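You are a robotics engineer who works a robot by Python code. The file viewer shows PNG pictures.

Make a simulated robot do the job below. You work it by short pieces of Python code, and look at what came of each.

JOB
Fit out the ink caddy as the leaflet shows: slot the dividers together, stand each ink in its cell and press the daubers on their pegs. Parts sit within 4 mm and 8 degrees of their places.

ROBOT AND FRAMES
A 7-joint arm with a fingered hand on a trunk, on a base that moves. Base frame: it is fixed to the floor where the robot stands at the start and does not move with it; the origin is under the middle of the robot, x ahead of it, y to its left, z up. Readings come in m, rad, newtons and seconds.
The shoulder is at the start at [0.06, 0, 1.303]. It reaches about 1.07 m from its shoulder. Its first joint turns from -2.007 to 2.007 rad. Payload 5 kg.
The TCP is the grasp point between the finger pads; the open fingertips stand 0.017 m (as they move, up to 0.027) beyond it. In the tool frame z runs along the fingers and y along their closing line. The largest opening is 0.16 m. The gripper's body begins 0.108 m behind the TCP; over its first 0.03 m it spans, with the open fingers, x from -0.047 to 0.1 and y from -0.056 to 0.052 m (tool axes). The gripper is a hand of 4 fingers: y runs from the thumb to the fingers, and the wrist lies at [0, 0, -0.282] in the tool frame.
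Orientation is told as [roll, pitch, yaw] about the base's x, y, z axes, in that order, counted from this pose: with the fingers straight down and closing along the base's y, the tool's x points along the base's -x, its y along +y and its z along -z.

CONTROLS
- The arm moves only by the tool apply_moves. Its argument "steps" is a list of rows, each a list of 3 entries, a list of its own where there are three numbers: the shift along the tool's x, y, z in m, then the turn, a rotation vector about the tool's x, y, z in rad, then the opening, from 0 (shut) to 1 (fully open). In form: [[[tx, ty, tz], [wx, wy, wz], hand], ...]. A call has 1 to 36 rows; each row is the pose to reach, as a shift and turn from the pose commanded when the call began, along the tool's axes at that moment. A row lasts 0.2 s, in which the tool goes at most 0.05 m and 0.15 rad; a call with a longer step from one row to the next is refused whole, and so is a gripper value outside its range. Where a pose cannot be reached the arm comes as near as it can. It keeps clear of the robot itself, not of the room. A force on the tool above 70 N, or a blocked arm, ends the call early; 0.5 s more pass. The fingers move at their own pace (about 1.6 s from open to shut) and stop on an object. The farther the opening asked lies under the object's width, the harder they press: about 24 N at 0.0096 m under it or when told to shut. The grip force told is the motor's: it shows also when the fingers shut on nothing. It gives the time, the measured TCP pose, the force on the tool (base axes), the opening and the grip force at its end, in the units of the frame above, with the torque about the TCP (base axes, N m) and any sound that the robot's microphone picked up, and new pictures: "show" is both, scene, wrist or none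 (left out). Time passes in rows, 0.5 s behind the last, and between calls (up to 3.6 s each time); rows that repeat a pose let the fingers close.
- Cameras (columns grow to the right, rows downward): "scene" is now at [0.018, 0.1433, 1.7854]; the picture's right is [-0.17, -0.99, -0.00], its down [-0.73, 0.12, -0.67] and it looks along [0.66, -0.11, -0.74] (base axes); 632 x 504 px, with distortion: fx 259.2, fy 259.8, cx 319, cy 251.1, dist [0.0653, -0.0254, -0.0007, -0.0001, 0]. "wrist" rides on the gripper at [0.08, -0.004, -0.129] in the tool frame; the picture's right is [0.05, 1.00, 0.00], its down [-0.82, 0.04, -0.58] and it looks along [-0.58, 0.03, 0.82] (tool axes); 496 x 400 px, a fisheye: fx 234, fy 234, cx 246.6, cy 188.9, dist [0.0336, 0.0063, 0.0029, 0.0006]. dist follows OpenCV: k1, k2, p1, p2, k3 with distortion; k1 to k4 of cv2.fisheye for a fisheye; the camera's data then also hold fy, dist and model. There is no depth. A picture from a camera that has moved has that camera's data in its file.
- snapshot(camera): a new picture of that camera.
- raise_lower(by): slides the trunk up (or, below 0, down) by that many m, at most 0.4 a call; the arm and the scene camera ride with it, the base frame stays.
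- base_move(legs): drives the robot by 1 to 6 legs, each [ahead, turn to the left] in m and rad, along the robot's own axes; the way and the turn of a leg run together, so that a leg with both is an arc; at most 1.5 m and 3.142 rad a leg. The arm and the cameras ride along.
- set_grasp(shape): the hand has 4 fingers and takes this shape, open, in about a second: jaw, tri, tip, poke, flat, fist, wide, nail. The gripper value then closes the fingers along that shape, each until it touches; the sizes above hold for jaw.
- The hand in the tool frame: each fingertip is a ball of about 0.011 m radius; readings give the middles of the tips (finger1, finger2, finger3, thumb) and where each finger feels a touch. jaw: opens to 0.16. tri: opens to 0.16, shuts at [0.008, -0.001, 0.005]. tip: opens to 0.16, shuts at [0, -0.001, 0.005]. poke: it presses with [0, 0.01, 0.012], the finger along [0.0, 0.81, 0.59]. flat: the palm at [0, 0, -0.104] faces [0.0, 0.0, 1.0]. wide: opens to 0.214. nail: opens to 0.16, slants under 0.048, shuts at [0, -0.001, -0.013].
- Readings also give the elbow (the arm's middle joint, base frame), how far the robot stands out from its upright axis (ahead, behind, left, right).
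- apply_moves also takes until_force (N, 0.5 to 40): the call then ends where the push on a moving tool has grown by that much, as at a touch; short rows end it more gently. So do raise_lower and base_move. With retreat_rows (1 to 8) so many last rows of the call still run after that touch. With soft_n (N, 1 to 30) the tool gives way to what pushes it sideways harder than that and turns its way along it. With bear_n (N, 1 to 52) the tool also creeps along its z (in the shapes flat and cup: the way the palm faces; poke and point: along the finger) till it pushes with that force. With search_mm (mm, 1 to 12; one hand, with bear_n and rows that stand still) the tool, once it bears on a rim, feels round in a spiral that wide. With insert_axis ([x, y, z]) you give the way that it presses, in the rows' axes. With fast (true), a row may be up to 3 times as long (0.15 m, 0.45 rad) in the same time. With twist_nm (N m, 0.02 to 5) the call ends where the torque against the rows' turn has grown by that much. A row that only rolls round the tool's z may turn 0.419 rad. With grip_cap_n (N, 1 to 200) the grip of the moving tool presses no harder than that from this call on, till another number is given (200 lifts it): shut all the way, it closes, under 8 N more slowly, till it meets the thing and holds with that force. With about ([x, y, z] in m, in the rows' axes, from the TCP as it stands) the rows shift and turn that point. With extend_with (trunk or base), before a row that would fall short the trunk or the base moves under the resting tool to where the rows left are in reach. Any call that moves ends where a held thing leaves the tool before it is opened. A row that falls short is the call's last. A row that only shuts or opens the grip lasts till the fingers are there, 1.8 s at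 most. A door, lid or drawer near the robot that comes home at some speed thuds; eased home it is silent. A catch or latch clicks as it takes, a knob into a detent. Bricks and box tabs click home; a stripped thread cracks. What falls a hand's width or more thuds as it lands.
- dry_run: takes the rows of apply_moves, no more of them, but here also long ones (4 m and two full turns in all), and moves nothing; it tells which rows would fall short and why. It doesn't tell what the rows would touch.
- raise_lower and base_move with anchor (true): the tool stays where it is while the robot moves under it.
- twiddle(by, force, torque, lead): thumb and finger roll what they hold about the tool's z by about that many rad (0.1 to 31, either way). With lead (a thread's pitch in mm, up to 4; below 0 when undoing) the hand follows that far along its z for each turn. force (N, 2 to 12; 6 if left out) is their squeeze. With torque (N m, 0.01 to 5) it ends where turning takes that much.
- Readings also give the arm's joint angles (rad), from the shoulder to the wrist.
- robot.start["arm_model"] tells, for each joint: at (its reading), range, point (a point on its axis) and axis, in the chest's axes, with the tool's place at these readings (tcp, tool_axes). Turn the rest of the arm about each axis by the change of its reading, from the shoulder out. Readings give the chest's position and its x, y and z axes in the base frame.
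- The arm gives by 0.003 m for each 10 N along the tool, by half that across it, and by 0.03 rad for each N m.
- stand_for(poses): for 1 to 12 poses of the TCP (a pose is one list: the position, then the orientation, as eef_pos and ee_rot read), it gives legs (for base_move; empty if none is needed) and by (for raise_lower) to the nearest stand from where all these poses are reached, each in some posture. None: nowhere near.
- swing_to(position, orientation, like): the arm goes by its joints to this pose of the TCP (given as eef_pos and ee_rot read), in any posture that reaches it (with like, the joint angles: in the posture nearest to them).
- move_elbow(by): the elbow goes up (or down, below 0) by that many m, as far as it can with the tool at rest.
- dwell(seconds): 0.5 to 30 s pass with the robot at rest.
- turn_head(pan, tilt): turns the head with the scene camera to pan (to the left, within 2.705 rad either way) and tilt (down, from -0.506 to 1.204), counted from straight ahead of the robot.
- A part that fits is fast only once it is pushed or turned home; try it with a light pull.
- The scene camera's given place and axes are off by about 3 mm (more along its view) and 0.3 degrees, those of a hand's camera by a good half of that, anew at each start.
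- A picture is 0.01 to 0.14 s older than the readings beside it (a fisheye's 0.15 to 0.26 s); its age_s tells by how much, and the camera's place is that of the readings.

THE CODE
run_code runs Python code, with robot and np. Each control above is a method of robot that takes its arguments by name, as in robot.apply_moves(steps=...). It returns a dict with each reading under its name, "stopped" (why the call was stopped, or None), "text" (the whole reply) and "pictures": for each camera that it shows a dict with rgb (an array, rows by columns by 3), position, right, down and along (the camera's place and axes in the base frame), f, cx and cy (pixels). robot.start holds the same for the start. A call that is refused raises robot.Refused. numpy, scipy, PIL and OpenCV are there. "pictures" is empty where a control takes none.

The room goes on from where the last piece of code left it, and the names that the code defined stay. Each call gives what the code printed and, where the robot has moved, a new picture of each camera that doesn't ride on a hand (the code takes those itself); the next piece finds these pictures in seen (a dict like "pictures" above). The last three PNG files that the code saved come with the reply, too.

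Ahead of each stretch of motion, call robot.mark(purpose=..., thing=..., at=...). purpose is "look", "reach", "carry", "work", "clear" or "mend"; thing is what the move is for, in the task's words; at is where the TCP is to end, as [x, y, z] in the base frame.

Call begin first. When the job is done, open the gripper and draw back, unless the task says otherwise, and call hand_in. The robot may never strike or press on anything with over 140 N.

Request:
begin()

```text
The code runs in /workdir/runs/start0.
time: 0.0
eef_pos: [0.3869, -0.3367, 1.0044]
ee_rot: [0.001, 0.0, 0.0]
force: [0.2, 0.2, -0.5]
ft_torque: [0.02, -0.02, 0.03]
width: 0.1598
finger_force: 0.2
shape: jaw
fingertips: [[0.0303, 0.0893, 0.0064], [-0.0006, 0.0903, 0.0072], [-0.0296, 0.0898, 0.0073], [-0.0006, -0.0919, 0.0044]]
joint angles: [0.977, 0.579, 0.208, 2.053, -0.382, 0.616, -2.339]
elbow: [0.2034, -0.1969, 1.608]
trunk travel left (down, up): [-0.912, 0.078]
robot x, y, heading: [0.001, -0.0017, -0.0]
stands out: [0.455, 0.302, 0.345, 0.446]
chest position: [-0.0003, -0.0006, 1.3027]
chest axes: [[1.0, 0.0, 0.0], [0.0, 1.0, 0.0001], [0.0, -0.0001, 1.0]]
head pan, tilt: [-0.168, 0.833]
at 0 s; pictures: scene
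```

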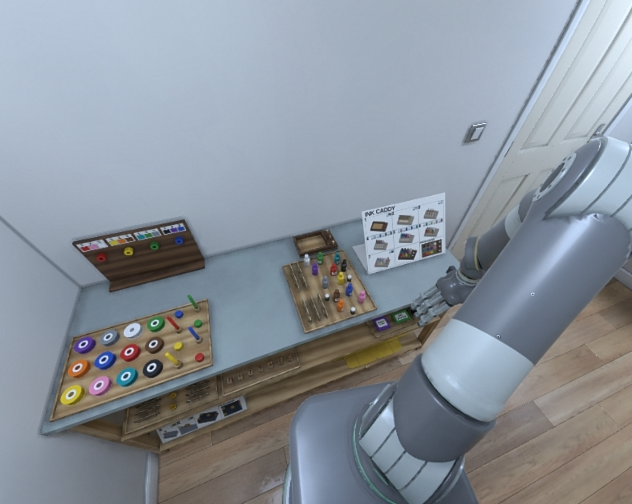

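```python
import cv2, json
from PIL import Image
print(robot.start.keys())
for k,v in robot.start.items():
    if k not in('pictures','text'): print(k,v)
p=robot.start['pictures']
print({k:{a:b for a,b in v.items() if a!='rgb'} for k,v in p.items()})
def crop(img,x0,y0,x1,y1,s,name):
    im=Image.fromarray(img[y0:y1,x0:x1]).resize(((x1-x0)*s,(y1-y0)*s),Image.BICUBIC); im.save(name)
sc=p['scene']['rgb']
crop(sc,270,180,460,345,6,'a.png')
w=robot.snapshot(camera='wrist')
print(w.keys())
Image.fromarray(w['pictures']['wrist']['rgb']).resize((992,800),Image.BICUBIC).save('w.png')
print({a:b for a,b in w['pictures']['wrist'].items() if a!='rgb'})
```

```text
dict_keys(['stopped', 'text', 'time', 'eef_pos', 'ee_rot', 'force', 'ft_torque', 'width', 'finger_force', 'shape', 'fingertips', 'joint angles', 'elbow', 'trunk travel left (down, up)', 'robot x, y, heading', 'stands out', 'chest position', 'chest axes', 'head pan, tilt', 'pictures', 'arm_model'])
stopped None
time 0.0
eef_pos [0.3869, -0.3367, 1.0044]
ee_rot [0.001, 0.0, 0.0]
force [0.2, 0.2, -0.5]
ft_torque [0.02, -0.02, 0.03]
width 0.1598
finger_force 0.2
shape jaw
fingertips [[0.0303, 0.0893, 0.0064], [-0.0006, 0.0903, 0.0072], [-0.0296, 0.0898, 0.0073], [-0.0006, -0.0919, 0.0044]]
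joint angles [0.977, 0.579, 0.208, 2.053, -0.382, 0.616, -2.339]
elbow [0.2034, -0.1969, 1.608]
trunk travel left (down, up) [-0.912, 0.078]
robot x, y, heading [0.001, -0.0017, -0.0]
stands out [0.455, 0.302, 0.345, 0.446]
chest position [-0.0003, -0.0006, 1.3027]
chest axes [[1.0, 0.0, 0.0], [0.0, 1.0, 0.0001], [0.0, -0.0001, 1.0]]
head pan, tilt [-0.168, 0.833]
arm_model {'at': [0.97791, 0.57962, 0.207, 2.05198, -0.38188, 0.61558, -2.33857], 'range': [[-1.95477, 1.95477], [-0.31416, 2.70526], [-2.56563, 2.56563], [0.03491, 2.56563], [-2.86234, 2.86234], [-2.86234, 2.86234], [-3.00197, 3.00197]], 'point': [[0.06, 0.0001, -0.0999], [0.06, 0.0001, 0.0001], [0.0955, -0.0526, 0.0972], [0.2031, -0.1979, 0.3026], [0.2776, -0.2607, 0.2136], [0.3885, -0.3382, -0.0169], [0.3885, -0.3382, -0.0869]], 'axis': [[0.0, -0.0001, -1.0], [0.8294, 0.5587, 0.0], [0.3059, -0.4541, 0.8367], [0.7156, 0.6894, 0.1125], [0.415, -0.2902, -0.8623], [0.6014, 0.623, -0.5002], [0.0001, -0.0001, -1.0]], 'slides': [False, False, False, False, False, False, False], 'tcp': [0.3885, -0.3383, -0.2986], 'tool_axes': [[-1.0, 0.0, -0.0001], [0.0, 1.0, -0.0001], [0.0001, -0.0001, -1.0]]}
{'scene': {'position': array([0.018 , 0.1433, 1.7854]), 'right': array([-1.662e-01, -9.861e-01, -1.000e-04]), 'down': array([-0.7296,  0.123 , -0.6728]), 'along': array([ 0.6634, -0.1118, -0.7399]), 'f': 259.2, 'cx': 319.0, 'cy': 251.1, 'fy': 259.8, 'dist': array([ 0.0653, -0.0254, -0.0007, -0.0001,  0.    ]), 'model': 'radial', 'age_s': 0.019}, 'wrist': {'position': array([ 0.3093, -0.3425,  1.1327]), 'right': array([-0.0507,  0.9988,  0.0014]), 'down': array([0.8157, 0.0406, 0.5772]), 'along': array([ 0.5763,  0.0304, -0.8167]), 'f': 234.0, 'cx': 246.6, 'cy': 188.9, 'fy': 234.0, 'dist': array([0.0336, 0.0063, 0.0029, 0.0006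]), 'model': 'fisheye', 'age_s': 0.224}}
dict_keys(['stopped', 'text', 'taken', 'pictures'])
{'position': array([ 0.3093, -0.3425,  1.1327]), 'right': array([-0.0507,  0.9988,  0.0014]), 'down': array([0.8157, 0.0406, 0.5772]), 'along': array([ 0.5763,  0.0304, -0.8167]), 'f': 234.0, 'cx': 246.6, 'cy': 188.9, 'fy': 234.0, 'dist': array([0.0336, 0.0063, 0.0029, 0.0006]), 'model': 'fisheye', 'age_s': 0.224}
at 0 s; pictures: a.png, w.png
```

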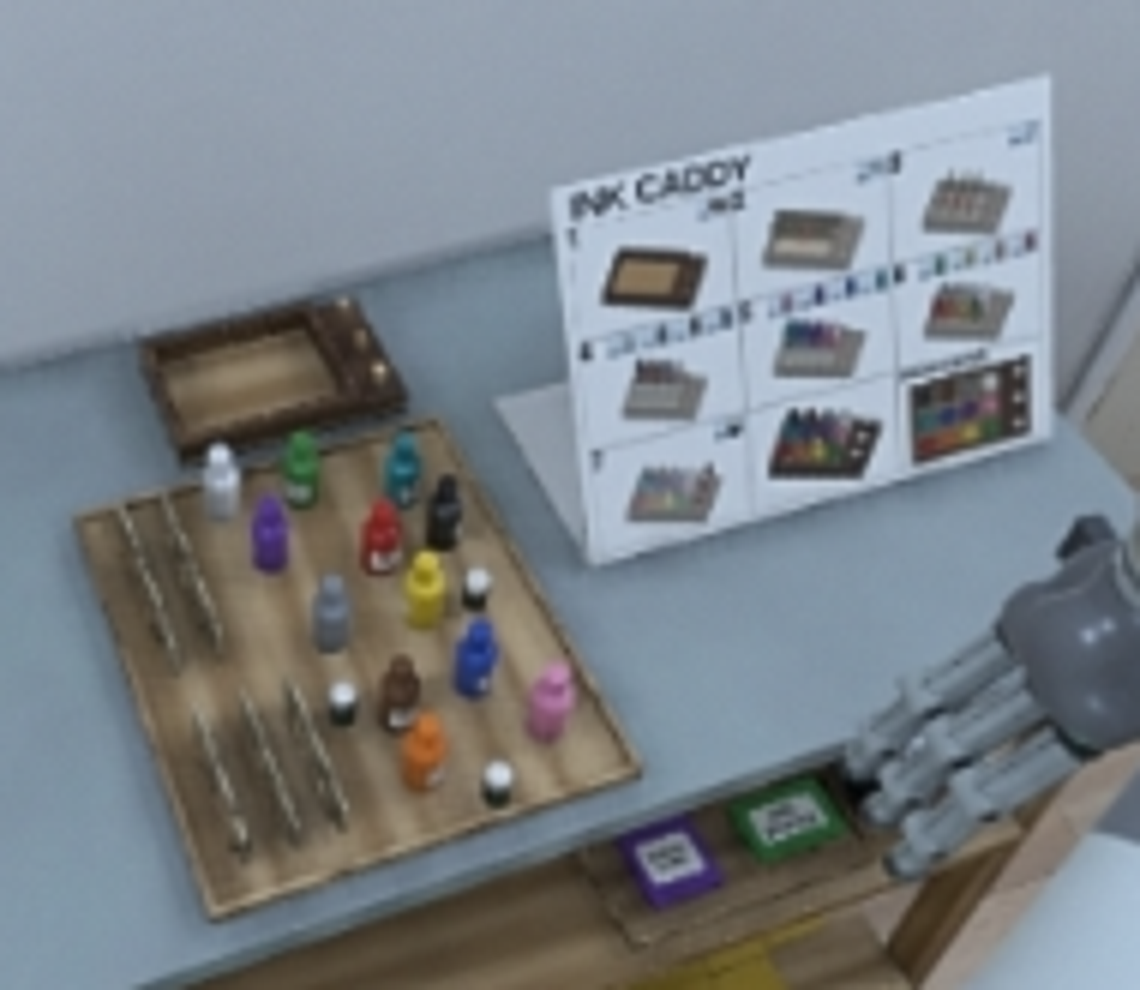

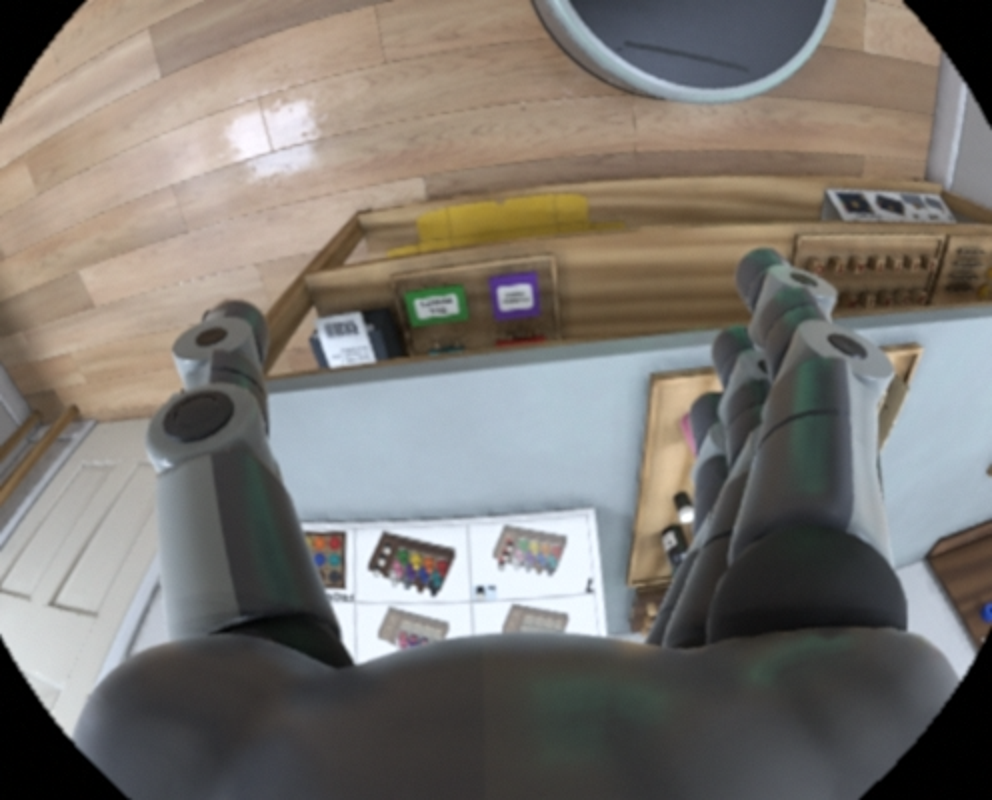

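```python
from scipy.spatial.transform import Rotation as Rot
def camR(c): return np.array([c['right'],c['down'],c['along']]).T
def Kof(c): return np.array([[c['f'],0,c['cx']],[0,c.get('fy',c['f']),c['cy']],[0,0,1.]])
def ray(c,uv):
    uv=np.array(uv,float).reshape(-1,1,2)
    if c['model']=='fisheye': n=cv2.fisheye.undistortPoints(uv,Kof(c),np.array(c['dist']))
    else: n=cv2.undistortPointsIter(uv,Kof(c),np.array(c['dist']),None,None,(3,100,1e-9))
    n=n.reshape(-1,2); d=np.c_[n,np.ones(len(n))]@camR(c).T
    return d/np.linalg.norm(d,axis=1,keepdims=True)
def proj(c,P):
    P=np.array(P,float).reshape(-1,3); q=(P-c['position'])@camR(c)
    if c['model']=='fisheye':
        r=np.hypot(q[:,0],q[:,1])+1e-12; th=np.arctan2(r,q[:,2]); k=c['dist']
        td=th*(1+k[0]*th**2+k[1]*th**4+k[2]*th**6+k[3]*th**8)
        return np.c_[c['cx']+c['f']*td*q[:,0]/r, c['cy']+c['fy']*td*q[:,1]/r]
    uv,_=cv2.projectPoints(q,np.zeros(3),np.zeros(3),Kof(c),np.array(c['dist']))
    return uv.reshape(-1,2)
def onz(c,uv,z):
    d=ray(c,uv); t=(z-c['position'][2])/d[:,2]
    return c['position']+d*t[:,None]
def tri(obs):
    A=np.zeros((3,3));b=np.zeros(3)
    for c,uv in obs:
        d=ray(c,uv)[0]; M=np.eye(3)-np.outer(d,d); A+=M; b+=M@c['position']
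    P=np.linalg.solve(A,b)
    return P,[np.round(proj(c,P)[0]-uv,1) for c,uv in obs]
np.set_printoptions(precision=4,suppress=True,linewidth=160)
S0=p['scene'];W0=w['pictures']['wrist']
# tray front right corner, leaflet bottom-left corner, tray front-left
print(tri([(S0,(270+640/6-.5,180+772/6-.5)),(W0,(652/2-.5,374/2-.5))]))
print(tri([(S0,(270+592/6-.5,180+566/6-.5)),(W0,(596/2-.5,508/2-.5))]))
print(tri([(S0,(270+212/6-.5,180+915/6-.5)),(W0,(921/2-.5,346/2-.5))]))
print(tri([(S0,(270+436/6-.5,180+420/6-.5)),(W0,(630/2-.5,585/2-.5))]))
```

```text
(array([ 0.5337, -0.1899,  0.8018]), [array([0. , 0.6]), array([-0.3,  1.4])])
(array([ 0.7131, -0.2083,  0.8057]), [array([-0.1,  0.4]), array([-0.4,  0.7])])
(array([0.4748, 0.1226, 0.8095]), [array([0.1, 0.7]), array([-0.1,  1.1])])
(array([ 0.8837, -0.1223,  0.8088]), [array([-0.1,  0.2]), array([-0.2,  0.3])])
at 0 s; pictures: none, as the robot has not moved
```

```python
def ortho(c,x0,x1,y0,y1,z,res,name=None,grid=0.05):
    # up = +x, left = +y
    xs=np.arange(x1,x0,-res); ys=np.arange(y1,y0,-res)
    X,Y=np.meshgrid(xs,ys,indexing='ij')
    uv=proj(c,np.c_[X.ravel(),Y.ravel(),np.full(X.size,z)]).astype(np.float32).reshape(*X.shape,2)
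    im=cv2.remap(c['rgb'],uv[...,0],uv[...,1],cv2.INTER_CUBIC)
    if grid:
        for x in np.arange(np.ceil(x0/grid)*grid,x1,grid):
            r=int(round((x1-x)/res)); cv2.line(im,(0,r),(12,r),(255,0,0),1); cv2.putText(im,'%.2f'%x,(14,r+4),0,0.4,(255,0,0),1)
        for y in np.arange(np.ceil(y0/grid)*grid,y1,grid):
            r=int(round((y1-y)/res)); cv2.line(im,(r,0),(r,12),(255,0,0),1); cv2.putText(im,'%.2f'%y,(r-15,24),0,0.4,(255,0,0),1)
    if name: Image.fromarray(im).save(name)
    return im
ortho(S0,0.1,1.25,-0.8,0.9,0.80,0.0015,'a.png',0.1);
crop(sc,260,340,490,504,4,'b.png')
```

```text
at 0 s; pictures: a.png, b.png
```

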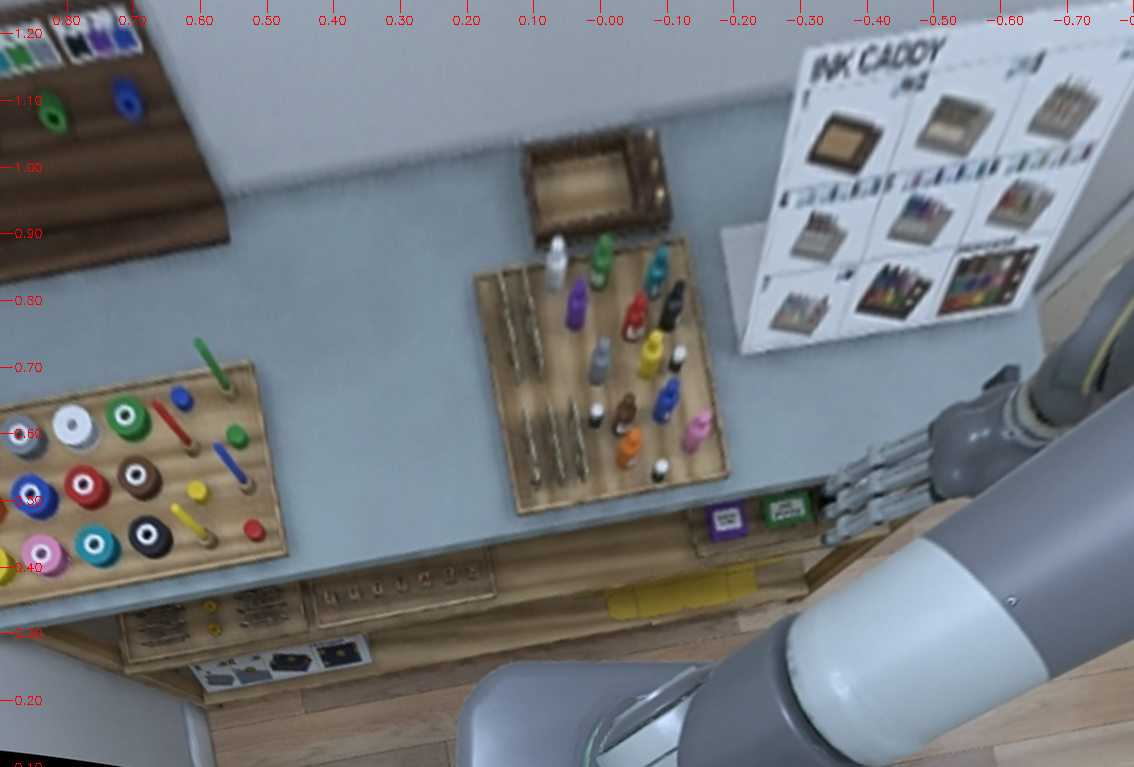

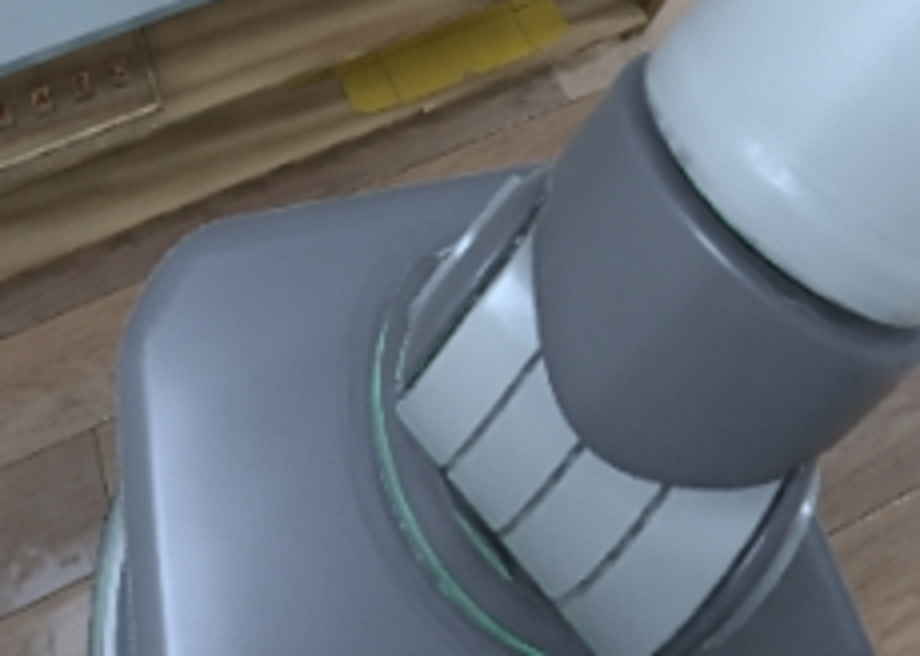

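```python
for z in (0.05,0.15,0.25,0.35):
    P=onz(W0,np.array([(533,2),(580,62),(640,93),(710,102),(780,82),(835,5)])/2-.5,z)
    print(z,np.hypot(P[:,0],P[:,1]))
E=onz(S0,[(41,433),(270+132/6,180+988/6),(270+845/6,180+750/6)],0.80); print(E)
E2=onz(W0,np.array([(270,390),(500,360),(700,338),(950,318)])/2,0.80); print(E2)
for P in ([0.99,0.03,0.86],[0.99,-0.06,0.86]):
    print(robot.stand_for(poses=[P+[0,0,0.187]]))
print(robot.stand_for(poses=[[0.99,0.03,0.86,0,0,0.187],[0.99,0.03,0.95,0,0,0.187],[0.55,0.1,0.84,0,0,0.187],[0.55,-0.1,0.84,0,0,0.187]]))
```

```text
0.05 [0.2946 0.2881 0.29   0.3169 0.3747 0.4425]
0.15 [0.3081 0.3031 0.2955 0.3009 0.3301 0.3686]
0.25 [0.3221 0.3183 0.3038 0.2911 0.292  0.2974]
0.35 [0.3366 0.3339 0.3147 0.2883 0.2633 0.2314]
[[ 0.301   0.9591  0.8   ]
 [ 0.44    0.1775  0.8   ]
 [ 0.5286 -0.342   0.8   ]]
[[ 0.5689 -0.5418  0.8   ]
 [ 0.5253 -0.3253  0.8   ]
 [ 0.4927 -0.1522  0.8   ]
 [ 0.4391  0.1655  0.8   ]]
{'stopped': None, 'text': 'legs: None\nby: None', 'legs': None, 'by': None, 'pictures': {}}
{'stopped': None, 'text': 'legs: None\nby: None', 'legs': None, 'by': None, 'pictures': {}}
{'stopped': None, 'text': 'legs: None\nby: None', 'legs': None, 'by': None, 'pictures': {}}
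at 0 s; pictures: scene
```

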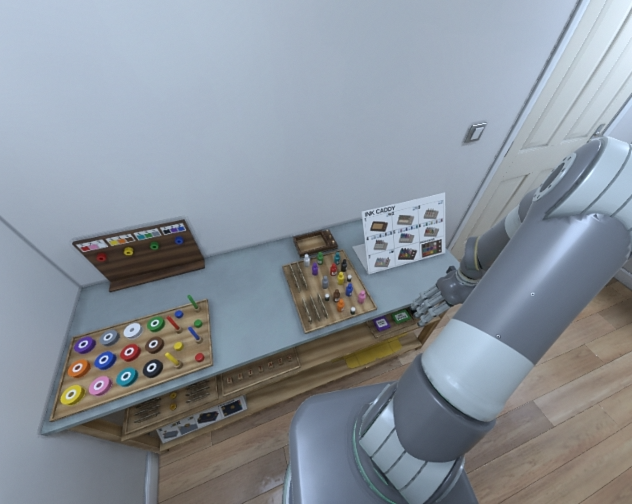

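```python
for P in ([0.93,0.0,0.86],[0.96,0.0,0.86],[0.99,0.0,0.86]):
  for pit in (0,-0.15,-0.3,-0.5):
    r=robot.stand_for(poses=[P+[0,pit,0.17]]); print(P,pit,r['legs'],r['by'])
AM=robot.start['arm_model']
pts=np.array(AM['point']);axs=np.array(AM['axis']);q0=np.array(AM['at']);rng=np.array(AM['range'])
print(np.linalg.norm(pts[3]-pts[1]),np.linalg.norm(pts[5]-pts[3]))
def fk(q):
    R=np.eye(3);t=np.zeros(3);out=[]
    for i in range(7):
        out.append(R@pts[i]+t)
        Ri=Rot.from_rotvec(axs[i]/np.linalg.norm(axs[i])*(q[i]-q0[i])).as_matrix()
        ti=pts[i]-Ri@pts[i]
        t=R@ti+t;R=R@Ri
    return R@np.array(AM['tcp'])+t,R@np.array(AM['tool_axes']).T,np.array(out)
for e in (0.035,0.2,0.4,0.6,0.8,1.0):
    q=q0.copy();q[3]=e;o=fk(q)[2];print(e,np.linalg.norm(o[5]-o[1]))
print(fk(np.zeros(7)))
```

```text
[0.93, 0.0, 0.86] 0 [[0.15, 0.0]] -0.1
[0.93, 0.0, 0.86] -0.15 [[0.15, 0.0]] -0.1
[0.93, 0.0, 0.86] -0.3 [[0.15, 0.0]] -0.1
[0.93, 0.0, 0.86] -0.5 [[0.15, 0.0]] 0.0
[0.96, 0.0, 0.86] 0 None None
[0.96, 0.0, 0.86] -0.15 [[0.15, 0.0]] -0.1
[0.96, 0.0, 0.86] -0.3 [[0.15, 0.0]] -0.1
[0.96, 0.0, 0.86] -0.5 [[0.15, 0.0]] -0.1
[0.99, 0.0, 0.86] 0 None None
[0.99, 0.0, 0.86] -0.15 [[0.15, 0.0]] -0.1
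[0.99, 0.0, 0.86] -0.3 [[0.15, 0.0]] -0.1
[0.99, 0.0, 0.86] -0.5 [[0.15, 0.0]] -0.2
0.38882883123554507 0.39514237940266544
0.035 0.7812397559991323
0.2 0.7839708128715455
0.4 0.7801329732724022
0.6 0.768500819838396
0.8 0.7491906012006148
1.0 0.7223953019166452
(array([0.0599, 0.0002, 1.0618]), array([[-0.0001, -1.    , -0.0002],
       [ 1.    , -0.0001,  0.0001],
       [-0.0001, -0.0002,  1.    ]]), array([[ 0.06  ,  0.0001, -0.0999],
       [ 0.06  ,  0.0001,  0.0001],
       [ 0.06  ,  0.0001,  0.1161],
       [ 0.0995,  0.0001,  0.3869],
       [ 0.0599,  0.0001,  0.5128],
       [ 0.0599,  0.0001,  0.7801],
       [ 0.0599,  0.0001,  0.8501]]))
at 0 s; pictures: scene
```

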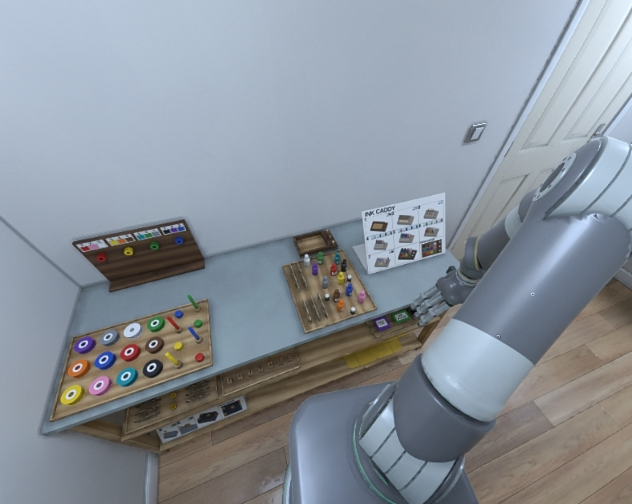

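```python
th=0.17
N=np.array([np.cos(th),np.sin(th),0]);T=np.array([-np.sin(th),np.cos(th),0]);Z=np.array([0,0,1.])
def nt(P): P=np.array(P);return np.stack([P@N,P@T,P[...,2]],-1)
def xyz(n,t,z): return n*N+t*T+z*Z
br=onz(S0,[(270+1055/6-.5,180+442/6-.5)],0.805)[0]; print(br,nt(br),nt([0.7131,-0.2083,0.8057]))
for uv in [(270+553/6-.5,180+188/6-.5),(270+1050/6-.5,180+75/6-.5)]:
    print([nt(onz(S0,[uv],z)[0]) for z in (1.0,1.05,1.1)])
# foot of right front leg, shelves
print(nt(onz(W0,np.array([(360,212),(365,216)])/2,0.0)))
for z in (0.1,0.2,0.3,0.4,0.5): print(z,nt(onz(W0,np.array([(580,188),(760,178)])/2,z))[:,0], nt(onz(S0,[(260+250/4,340+172/4),(260+600/4,340+35/4)],z))[:,0])
crop(sc,380,280,470,370,8,'a.png')
```

```text
[ 0.7778 -0.6262  0.805 ] [ 0.6607 -0.7488  0.805 ] [ 0.6676 -0.3259  0.8057]
[array([ 0.8922, -0.3743,  1.    ]), array([ 0.8381, -0.3417,  1.05  ]), array([ 0.784 , -0.3091,  1.1   ])]
[array([ 0.8861, -0.8301,  1.    ]), array([ 0.8324, -0.7685,  1.05  ]), array([ 0.7786, -0.7068,  1.1   ])]
[[ 0.4994 -0.753   0.    ]
 [ 0.5119 -0.7426  0.    ]]
0.1 [0.4862 0.4749] [0.4815 0.4878]
0.2 [0.463  0.4528] [0.4554 0.4613]
0.3 [0.4398 0.4308] [0.4293 0.4349]
0.4 [0.4167 0.4087] [0.4032 0.4084]
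0.5 [0.3935 0.3866] [0.3772 0.382 ]
at 0 s; pictures: a.png
```

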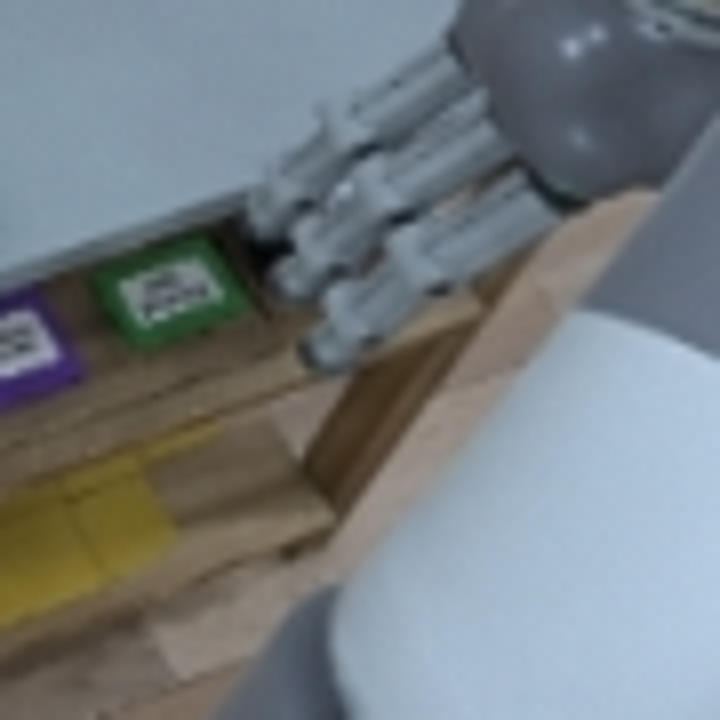

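```python
robot.mark(purpose="reach",thing="ink caddy",at=[0.54,-0.337,1.0])
r=robot.base_move(legs=[[0.155,0.0]])
print(r['text'])
S1=r['pictures']['scene']
crop(S1['rgb'],260,200,490,390,5,'a.png')
```

```text
time: 1.2
eef_pos: [0.5461, -0.3379, 1.0028]
ee_rot: [-0.001, 0.005, 0.001]
force: [1.2, -0.9, 0.0]
ft_torque: [-0.03, 0.09, -0.04]
width: 0.1598
finger_force: 0.1
shape: jaw
fingertips: [[0.0303, 0.0893, 0.0064], [-0.0006, 0.0903, 0.0072], [-0.0296, 0.0898, 0.0073], [-0.0006, -0.0919, 0.0044]]
joint angles: [0.976, 0.581, 0.206, 2.051, -0.384, 0.62, -2.337]
elbow: [0.3609, -0.1987, 1.6046]
trunk travel left (down, up): [-0.912, 0.078]
robot x, y, heading: [0.1522, -0.0013, 0.003]
stands out: [0.459, 0.302, 0.345, 0.447]
chest position: [0.1584, 0.0007, 1.3041]
chest axes: [[1.0, 0.0016, -0.0022], [-0.0016, 1.0, 0.0001], [0.0022, -0.0001, 1.0]]
head pan, tilt: [-0.168, 0.833]
at 1 s; pictures: scene, a.png
```

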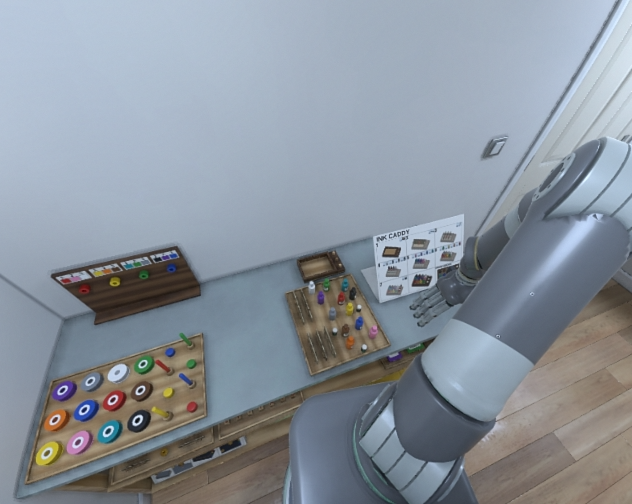

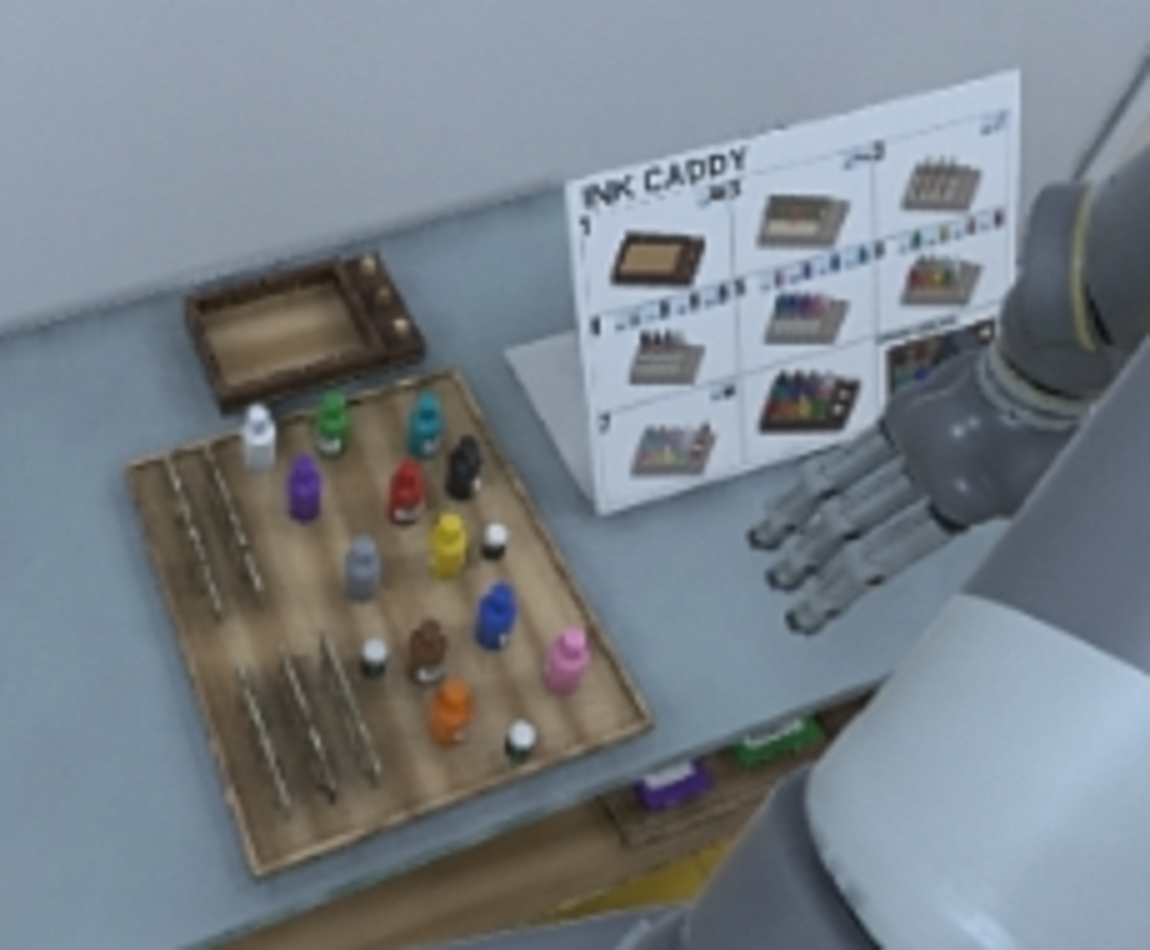

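```python
from scipy.spatial.transform import Slerp
R0=np.diag([-1.,1,-1])
def rpy2R(e): return Rot.from_euler('xyz',e).as_matrix()@R0
def R2rpy(R): return Rot.from_matrix(R@R0).as_euler('xyz')
def ori(yaw=0,tilt=0,tdir=0):
    # yaw relative to the bench normal; fingers tilted by tilt toward bench direction tdir (0 = to the wall)
    d=np.cos(tdir)*N+np.sin(tdir)*T
    return Rot.from_rotvec(np.cross(-Z,d)*tilt).as_matrix()@Rot.from_rotvec(Z*(th+yaw)).as_matrix()@R0
class St: pass
st=St(); st.g=1.0
def note(r,cmd=None):
    st.r=r; st.p=np.array(r['eef_pos']); st.R=rpy2R(r['ee_rot'])
    if cmd is None: st.cp,st.cR=st.p.copy(),st.R.copy()
    else: st.cp,st.cR=cmd
note(r)
def brief(r):
    print('t',r['time'],'ntz',nt(r['eef_pos']),'rpy',r['ee_rot'],'F',r['force'],'T',r['ft_torque'],'w',r['width'],'ff',r['finger_force'],'stop',r['stopped'])
    ex=[k for k in r if k not in robot.start and k!='pictures']
    for k in ex: print('  ',k,r[k])
def torows(poses):
    return [[list(map(float,st.cR.T@(p-st.cp))),list(map(float,Rot.from_matrix(st.cR.T@R).as_rotvec())),float(g)] for p,R,g in poses]
def plan(wps,v=0.04,wv=0.12,blend=True,ease=True):
    # wps: list of (p,R,g); None keeps the last value
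    W=[(st.cp,st.cR,st.g)]
    for p,R,g in wps:
        W.append((W[-1][0] if p is None else np.array(p,float),W[-1][1] if R is None else R,W[-1][2] if g is None else g))
    d=[max(np.linalg.norm(b[0]-a[0])/v,Rot.from_matrix(a[1].T@b[1]).magnitude()/wv,1e-3) for a,b in zip(W,W[1:])]
    s=np.r_[0,np.cumsum(d)]; L=s[-1]
    if ease and L>1.2:
        n=int(np.ceil(L+1.2)); wts=np.ones(n); wts[0]=0.55; wts[-1]=0.35
        if n>3: wts[-2]=0.8
        u=np.cumsum(wts)/wts.sum()*L
        while np.diff(np.r_[0,u]).max()>1.1:
            wts=np.insert(wts,1,1.);u=np.cumsum(wts)/wts.sum()*L
    else:
        n=max(1,int(np.ceil(L))); u=np.arange(1,n+1)/n*L
    u=np.minimum(u,L)
    sl=Slerp(s,Rot.from_matrix(np.array([w_[1] for w_ in W])))
    P=np.array([w_[0] for w_ in W]);G=[w_[2] for w_ in W]
    return [(np.array([np.interp(x,s,P[:,k]) for k in range(3)]),sl(x).as_matrix(),np.interp(x,s,G)) for x in u]
def run(poses,show='wrist',quiet=False,**kw):
    for i in range(0,len(poses),36):
        ch=poses[i:i+36]
        r=robot.apply_moves(steps=torows(ch),show=show,**kw)
        free=r['stopped'] is None and not any(k in kw for k in('bear_n','soft_n'))
        note(r,(ch[-1][0].copy(),ch[-1][1].copy()) if free else None); st.g=ch[-1][2]
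        if r['stopped']: break
    if not quiet: brief(r)
    return r
def go(wps,v=0.04,wv=0.12,**kw): return run(plan(wps,v,wv),**kw)
def dry(wps):
    r=robot.dry_run(steps=torows(plan(wps))[:36]); print(r['text'])
PICS={}
def wsnap(name=None,save='w.png',s=2):
    c=robot.snapshot(camera='wrist')['pictures']['wrist']; c['tcp']=st.p.copy(); c['R']=st.R.copy(); c['cp']=st.cp.copy();c['cR']=st.cR.copy();c['tips']=st.r['fingertips']
    if name: PICS[name]=c
    if save: Image.fromarray(c['rgb']).resize((496*s,400*s),Image.BICUBIC).save(save)
    return c
def pin(c,look,up,fov,size,name=None,aspect=1.0):
    # virtual pinhole view from the camera's place toward point look
    a=np.array(look)-c['position'];a/=np.linalg.norm(a);rt=np.cross(a,up);rt/=np.linalg.norm(rt);dn=np.cross(a,rt)
    f=size/2/np.tan(fov/2);h=int(size*aspect)
    U,V=np.meshgrid(np.arange(size)-size/2,np.arange(h)-h/2)
    D=a+U[...,None]/f*rt+V[...,None]/f*dn
    uv=proj(c,c['position']+D.reshape(-1,3)).astype(np.float32).reshape(h,size,2)
    im=cv2.remap(c['rgb'],uv[...,0],uv[...,1],cv2.INTER_CUBIC)
    if name: Image.fromarray(im).save(name)
    return dict(rgb=im,position=c['position'],right=rt,down=dn,along=a,f=f,fy=f,cx=size/2,cy=h/2,dist=np.zeros(5),model='radial')
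A=(xyz(0.66,-0.545,1.03),ori(0,0.75),1.0)
dry([A])
robot.mark(purpose="look",thing="leaflet",at=list(A[0]))
r=go([A])
c=wsnap('leaf1')
pin(c,xyz(0.74,-0.537,0.94),Z,1.6,1300,'a.png',0.75);
```

```text
every row is in reach
fingertips at the last pose, as now bent (base frame): [[0.709, -0.339, 1.007], [0.73, -0.336, 1.027], [0.752, -0.332, 1.048], [0.759, -0.515, 1.029]]
t 3.3 ntz [ 0.6588 -0.5453  1.0329] rpy [0.001, -0.752, 0.17] F [0.0, -0.5, 0.0] T [0.0, -0.01, 0.02] w 0.1598 ff 0.0 stop None
   joints allow a turn about the tool's z of [6.283, -0.698]
at 3 s; pictures: scene, w.png, a.png
```

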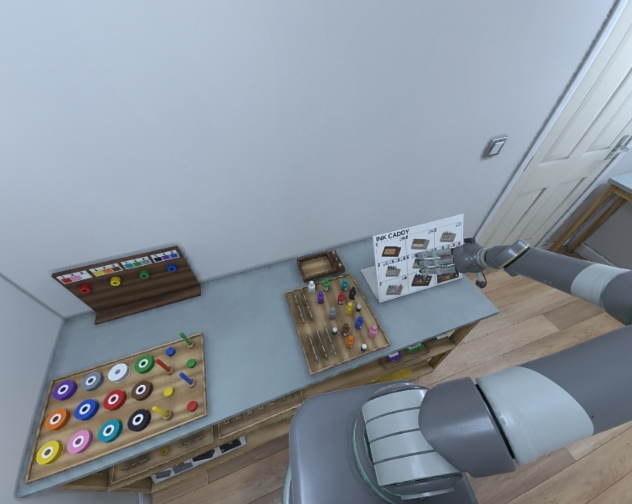

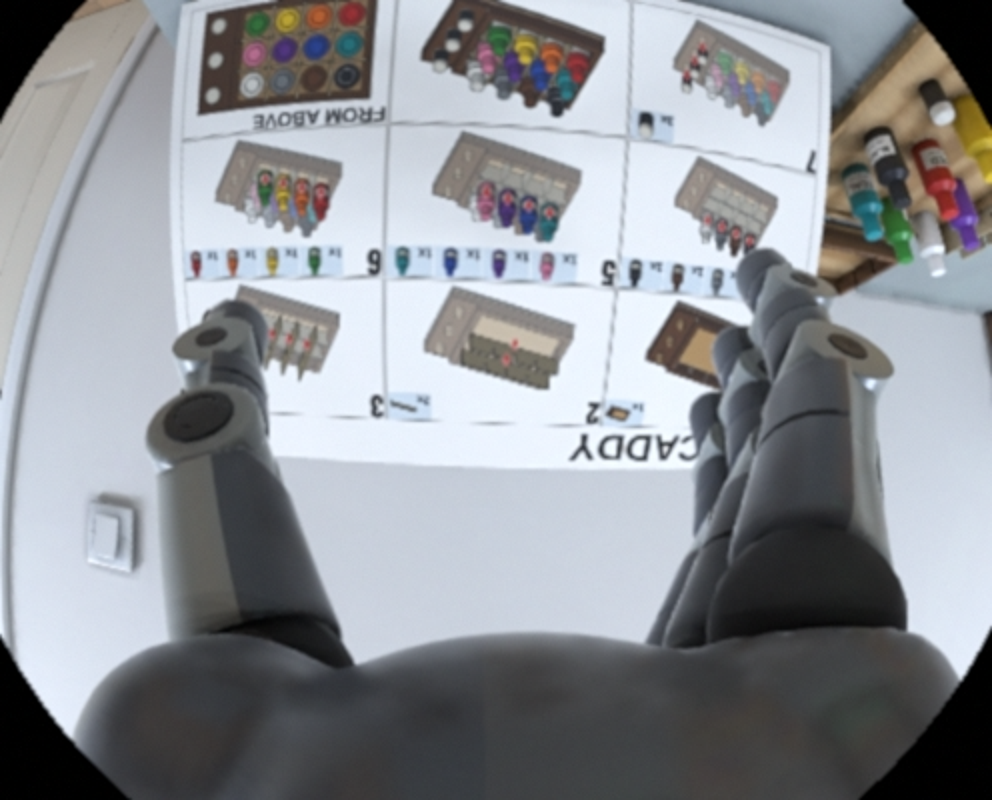

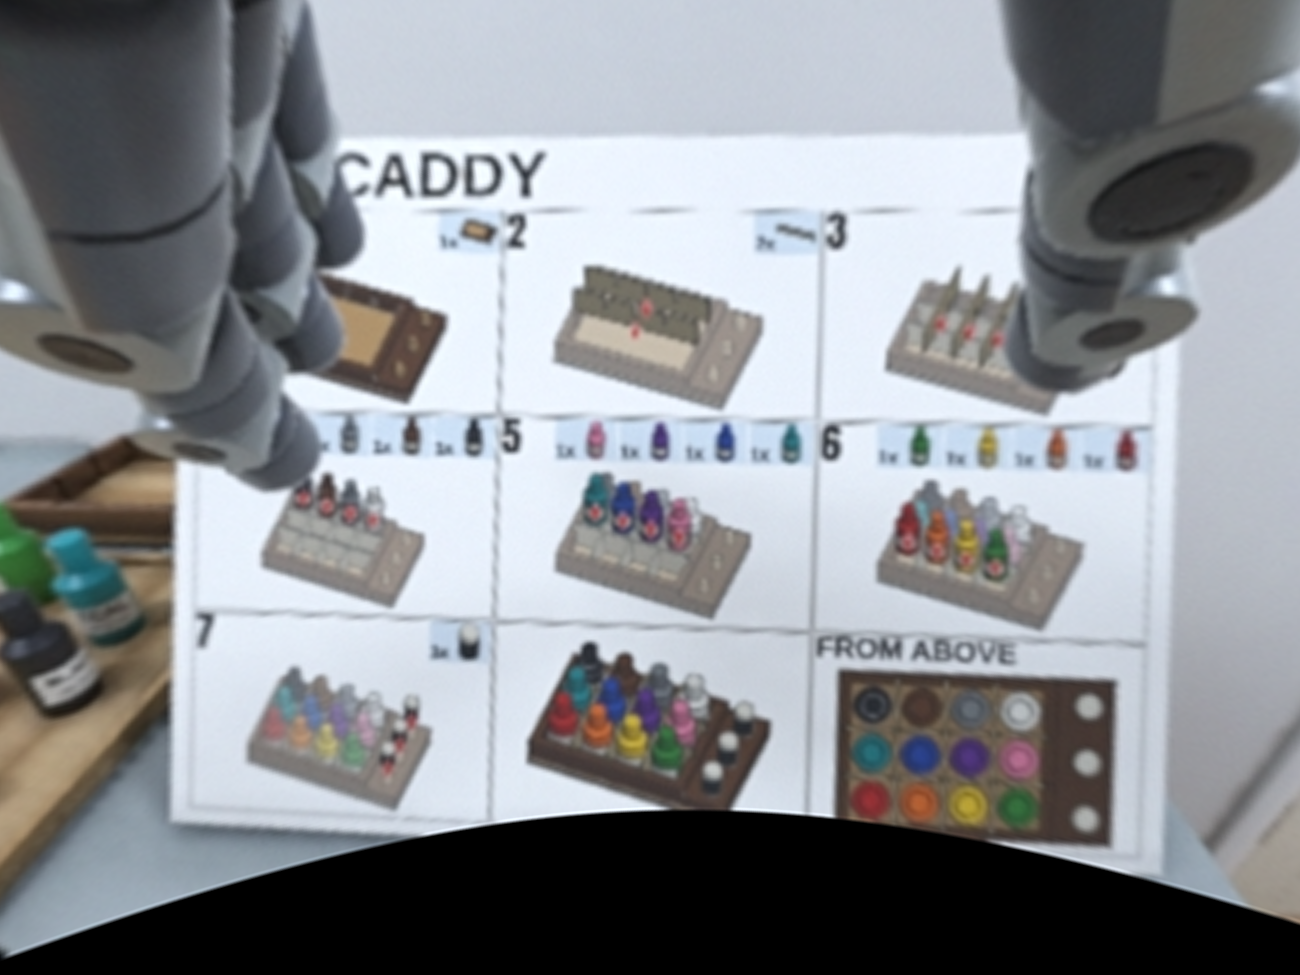

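```python
v=pin(c,xyz(0.74,-0.537,0.94),Z,1.6,2600,None,0.75)['rgb']
Image.fromarray(v[400:850,980:2150]).save('a.png')
Image.fromarray(v[1220:1720,980:2300]).save('b.png')
print(r['text'])
```

```text
time: 3.3
eef_pos: [0.7416, -0.426, 1.0329]
ee_rot: [0.001, -0.752, 0.17]
force: [0.0, -0.5, 0.0]
ft_torque: [0.0, -0.01, 0.02]
width: 0.1598
finger_force: 0.0
shape: jaw
fingertips: [[0.0295, 0.0902, 0.0058], [0.0002, 0.0905, 0.0068], [-0.0294, 0.0899, 0.0059], [-0.0006, -0.0919, 0.0044]]
joint angles: [1.604, 1.112, 0.941, 1.705, -0.356, 0.393, -2.761]
elbow: [0.2375, -0.3593, 1.4527]
joints allow a turn about the tool's z of: [6.283, -0.698]
trunk travel left (down, up): [-0.912, 0.078]
robot x, y, heading: [0.1519, -0.0013, 0.003]
stands out: [0.623, 0.302, 0.345, 0.533]
chest position: [0.1554, 0.0002, 1.3015]
chest axes: [[1.0, 0.0016, 0.0], [-0.0016, 1.0, -0.0001], [0.0, 0.0001, 1.0]]
head pan, tilt: [-0.168, 0.833]
at 3 s; pictures: a.png, b.png
```

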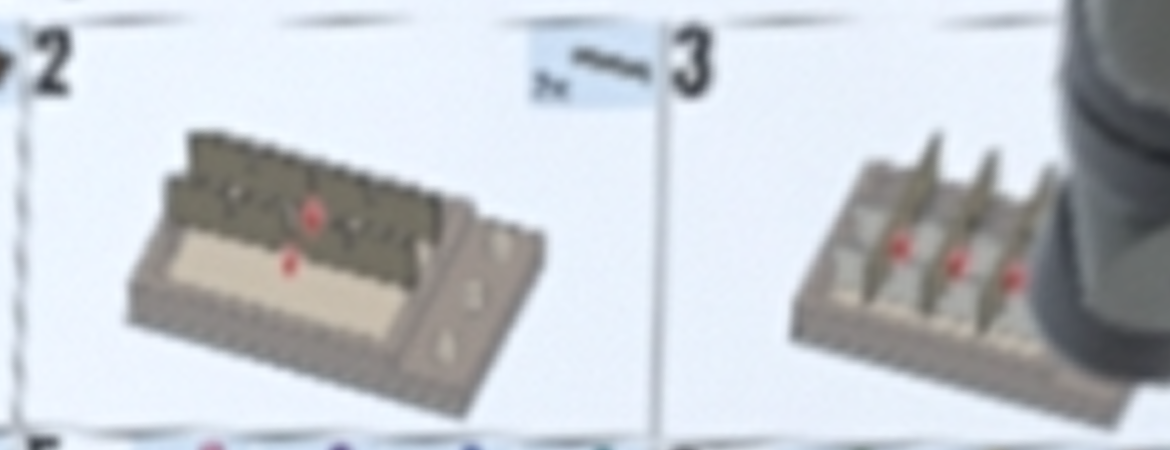

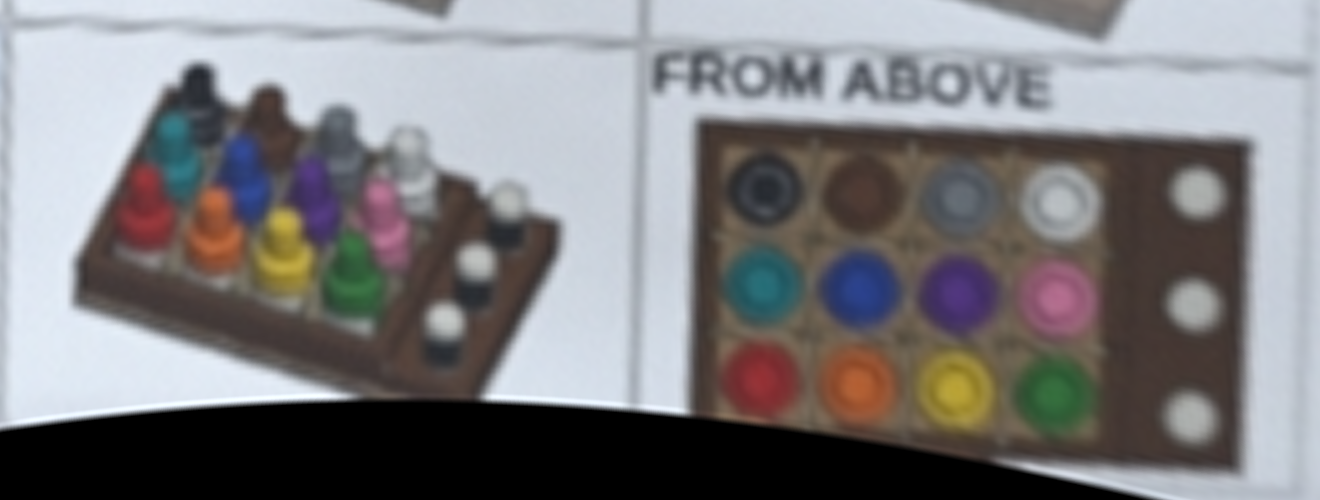

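```python
S2=seen['scene']
B=(xyz(0.62,-0.15,0.97),ori(0,0.0),1.0)
dry([B])
robot.mark(purpose="reach",thing="long divider",at=list(B[0]))
r=go([B])
c=wsnap('tray1')
print(r['joint angles'])
ortho(c,0.45,1.08,-0.25,0.25,0.805,0.0006,'a.png');
```

```text
every row is in reach
fingertips at the last pose, as now bent (base frame): [[0.59, 0.041, 0.966], [0.619, 0.046, 0.966], [0.649, 0.051, 0.966], [0.65, -0.133, 0.968]]
t 6.1 ntz [ 0.618  -0.1497  0.9727] rpy [0.001, -0.003, 0.172] F [0.1, -0.2, 0.4] T [0.0, 0.04, -0.04] w 0.1598 ff 0.0 stop None
   joints allow a turn about the tool's z of [6.283, -1.745]
[0.246, 0.578, 0.157, 2.201, -0.346, 0.433, -1.744]
at 6 s; pictures: scene, w.png, a.png
```

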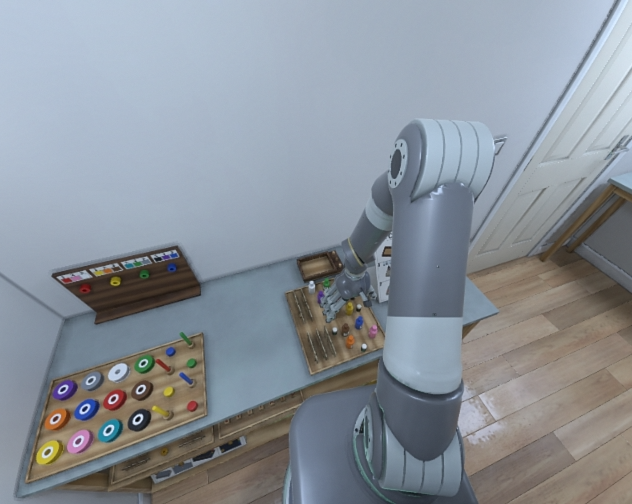

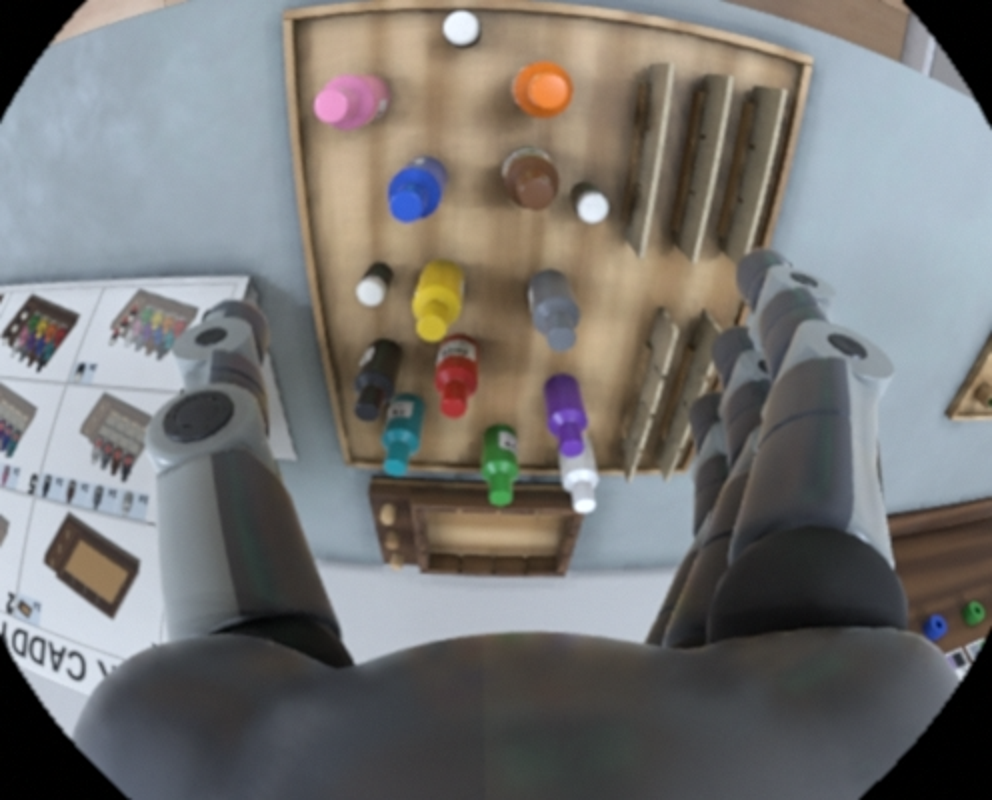

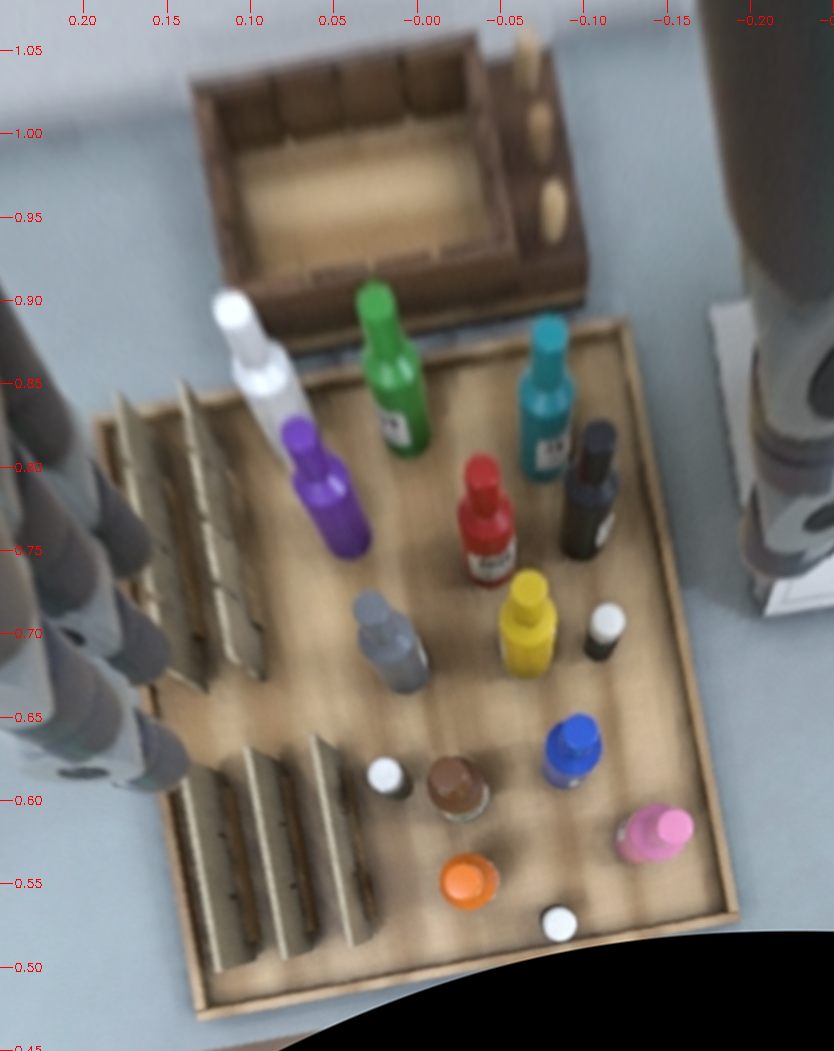

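```python
st.cp,st.cR=st.p.copy(),st.R.copy()
S3=seen['scene']
c=PICS['tray1']
vA=pin(c,xyz(0.94,-0.14,0.82),Z,0.6,1200,'a.png',0.7)
vB=pin(c,xyz(0.66,0.0,0.82),N,1.15,1000,'b.png',1.2)
```

```text
at 6 s; pictures: a.png, b.png
```

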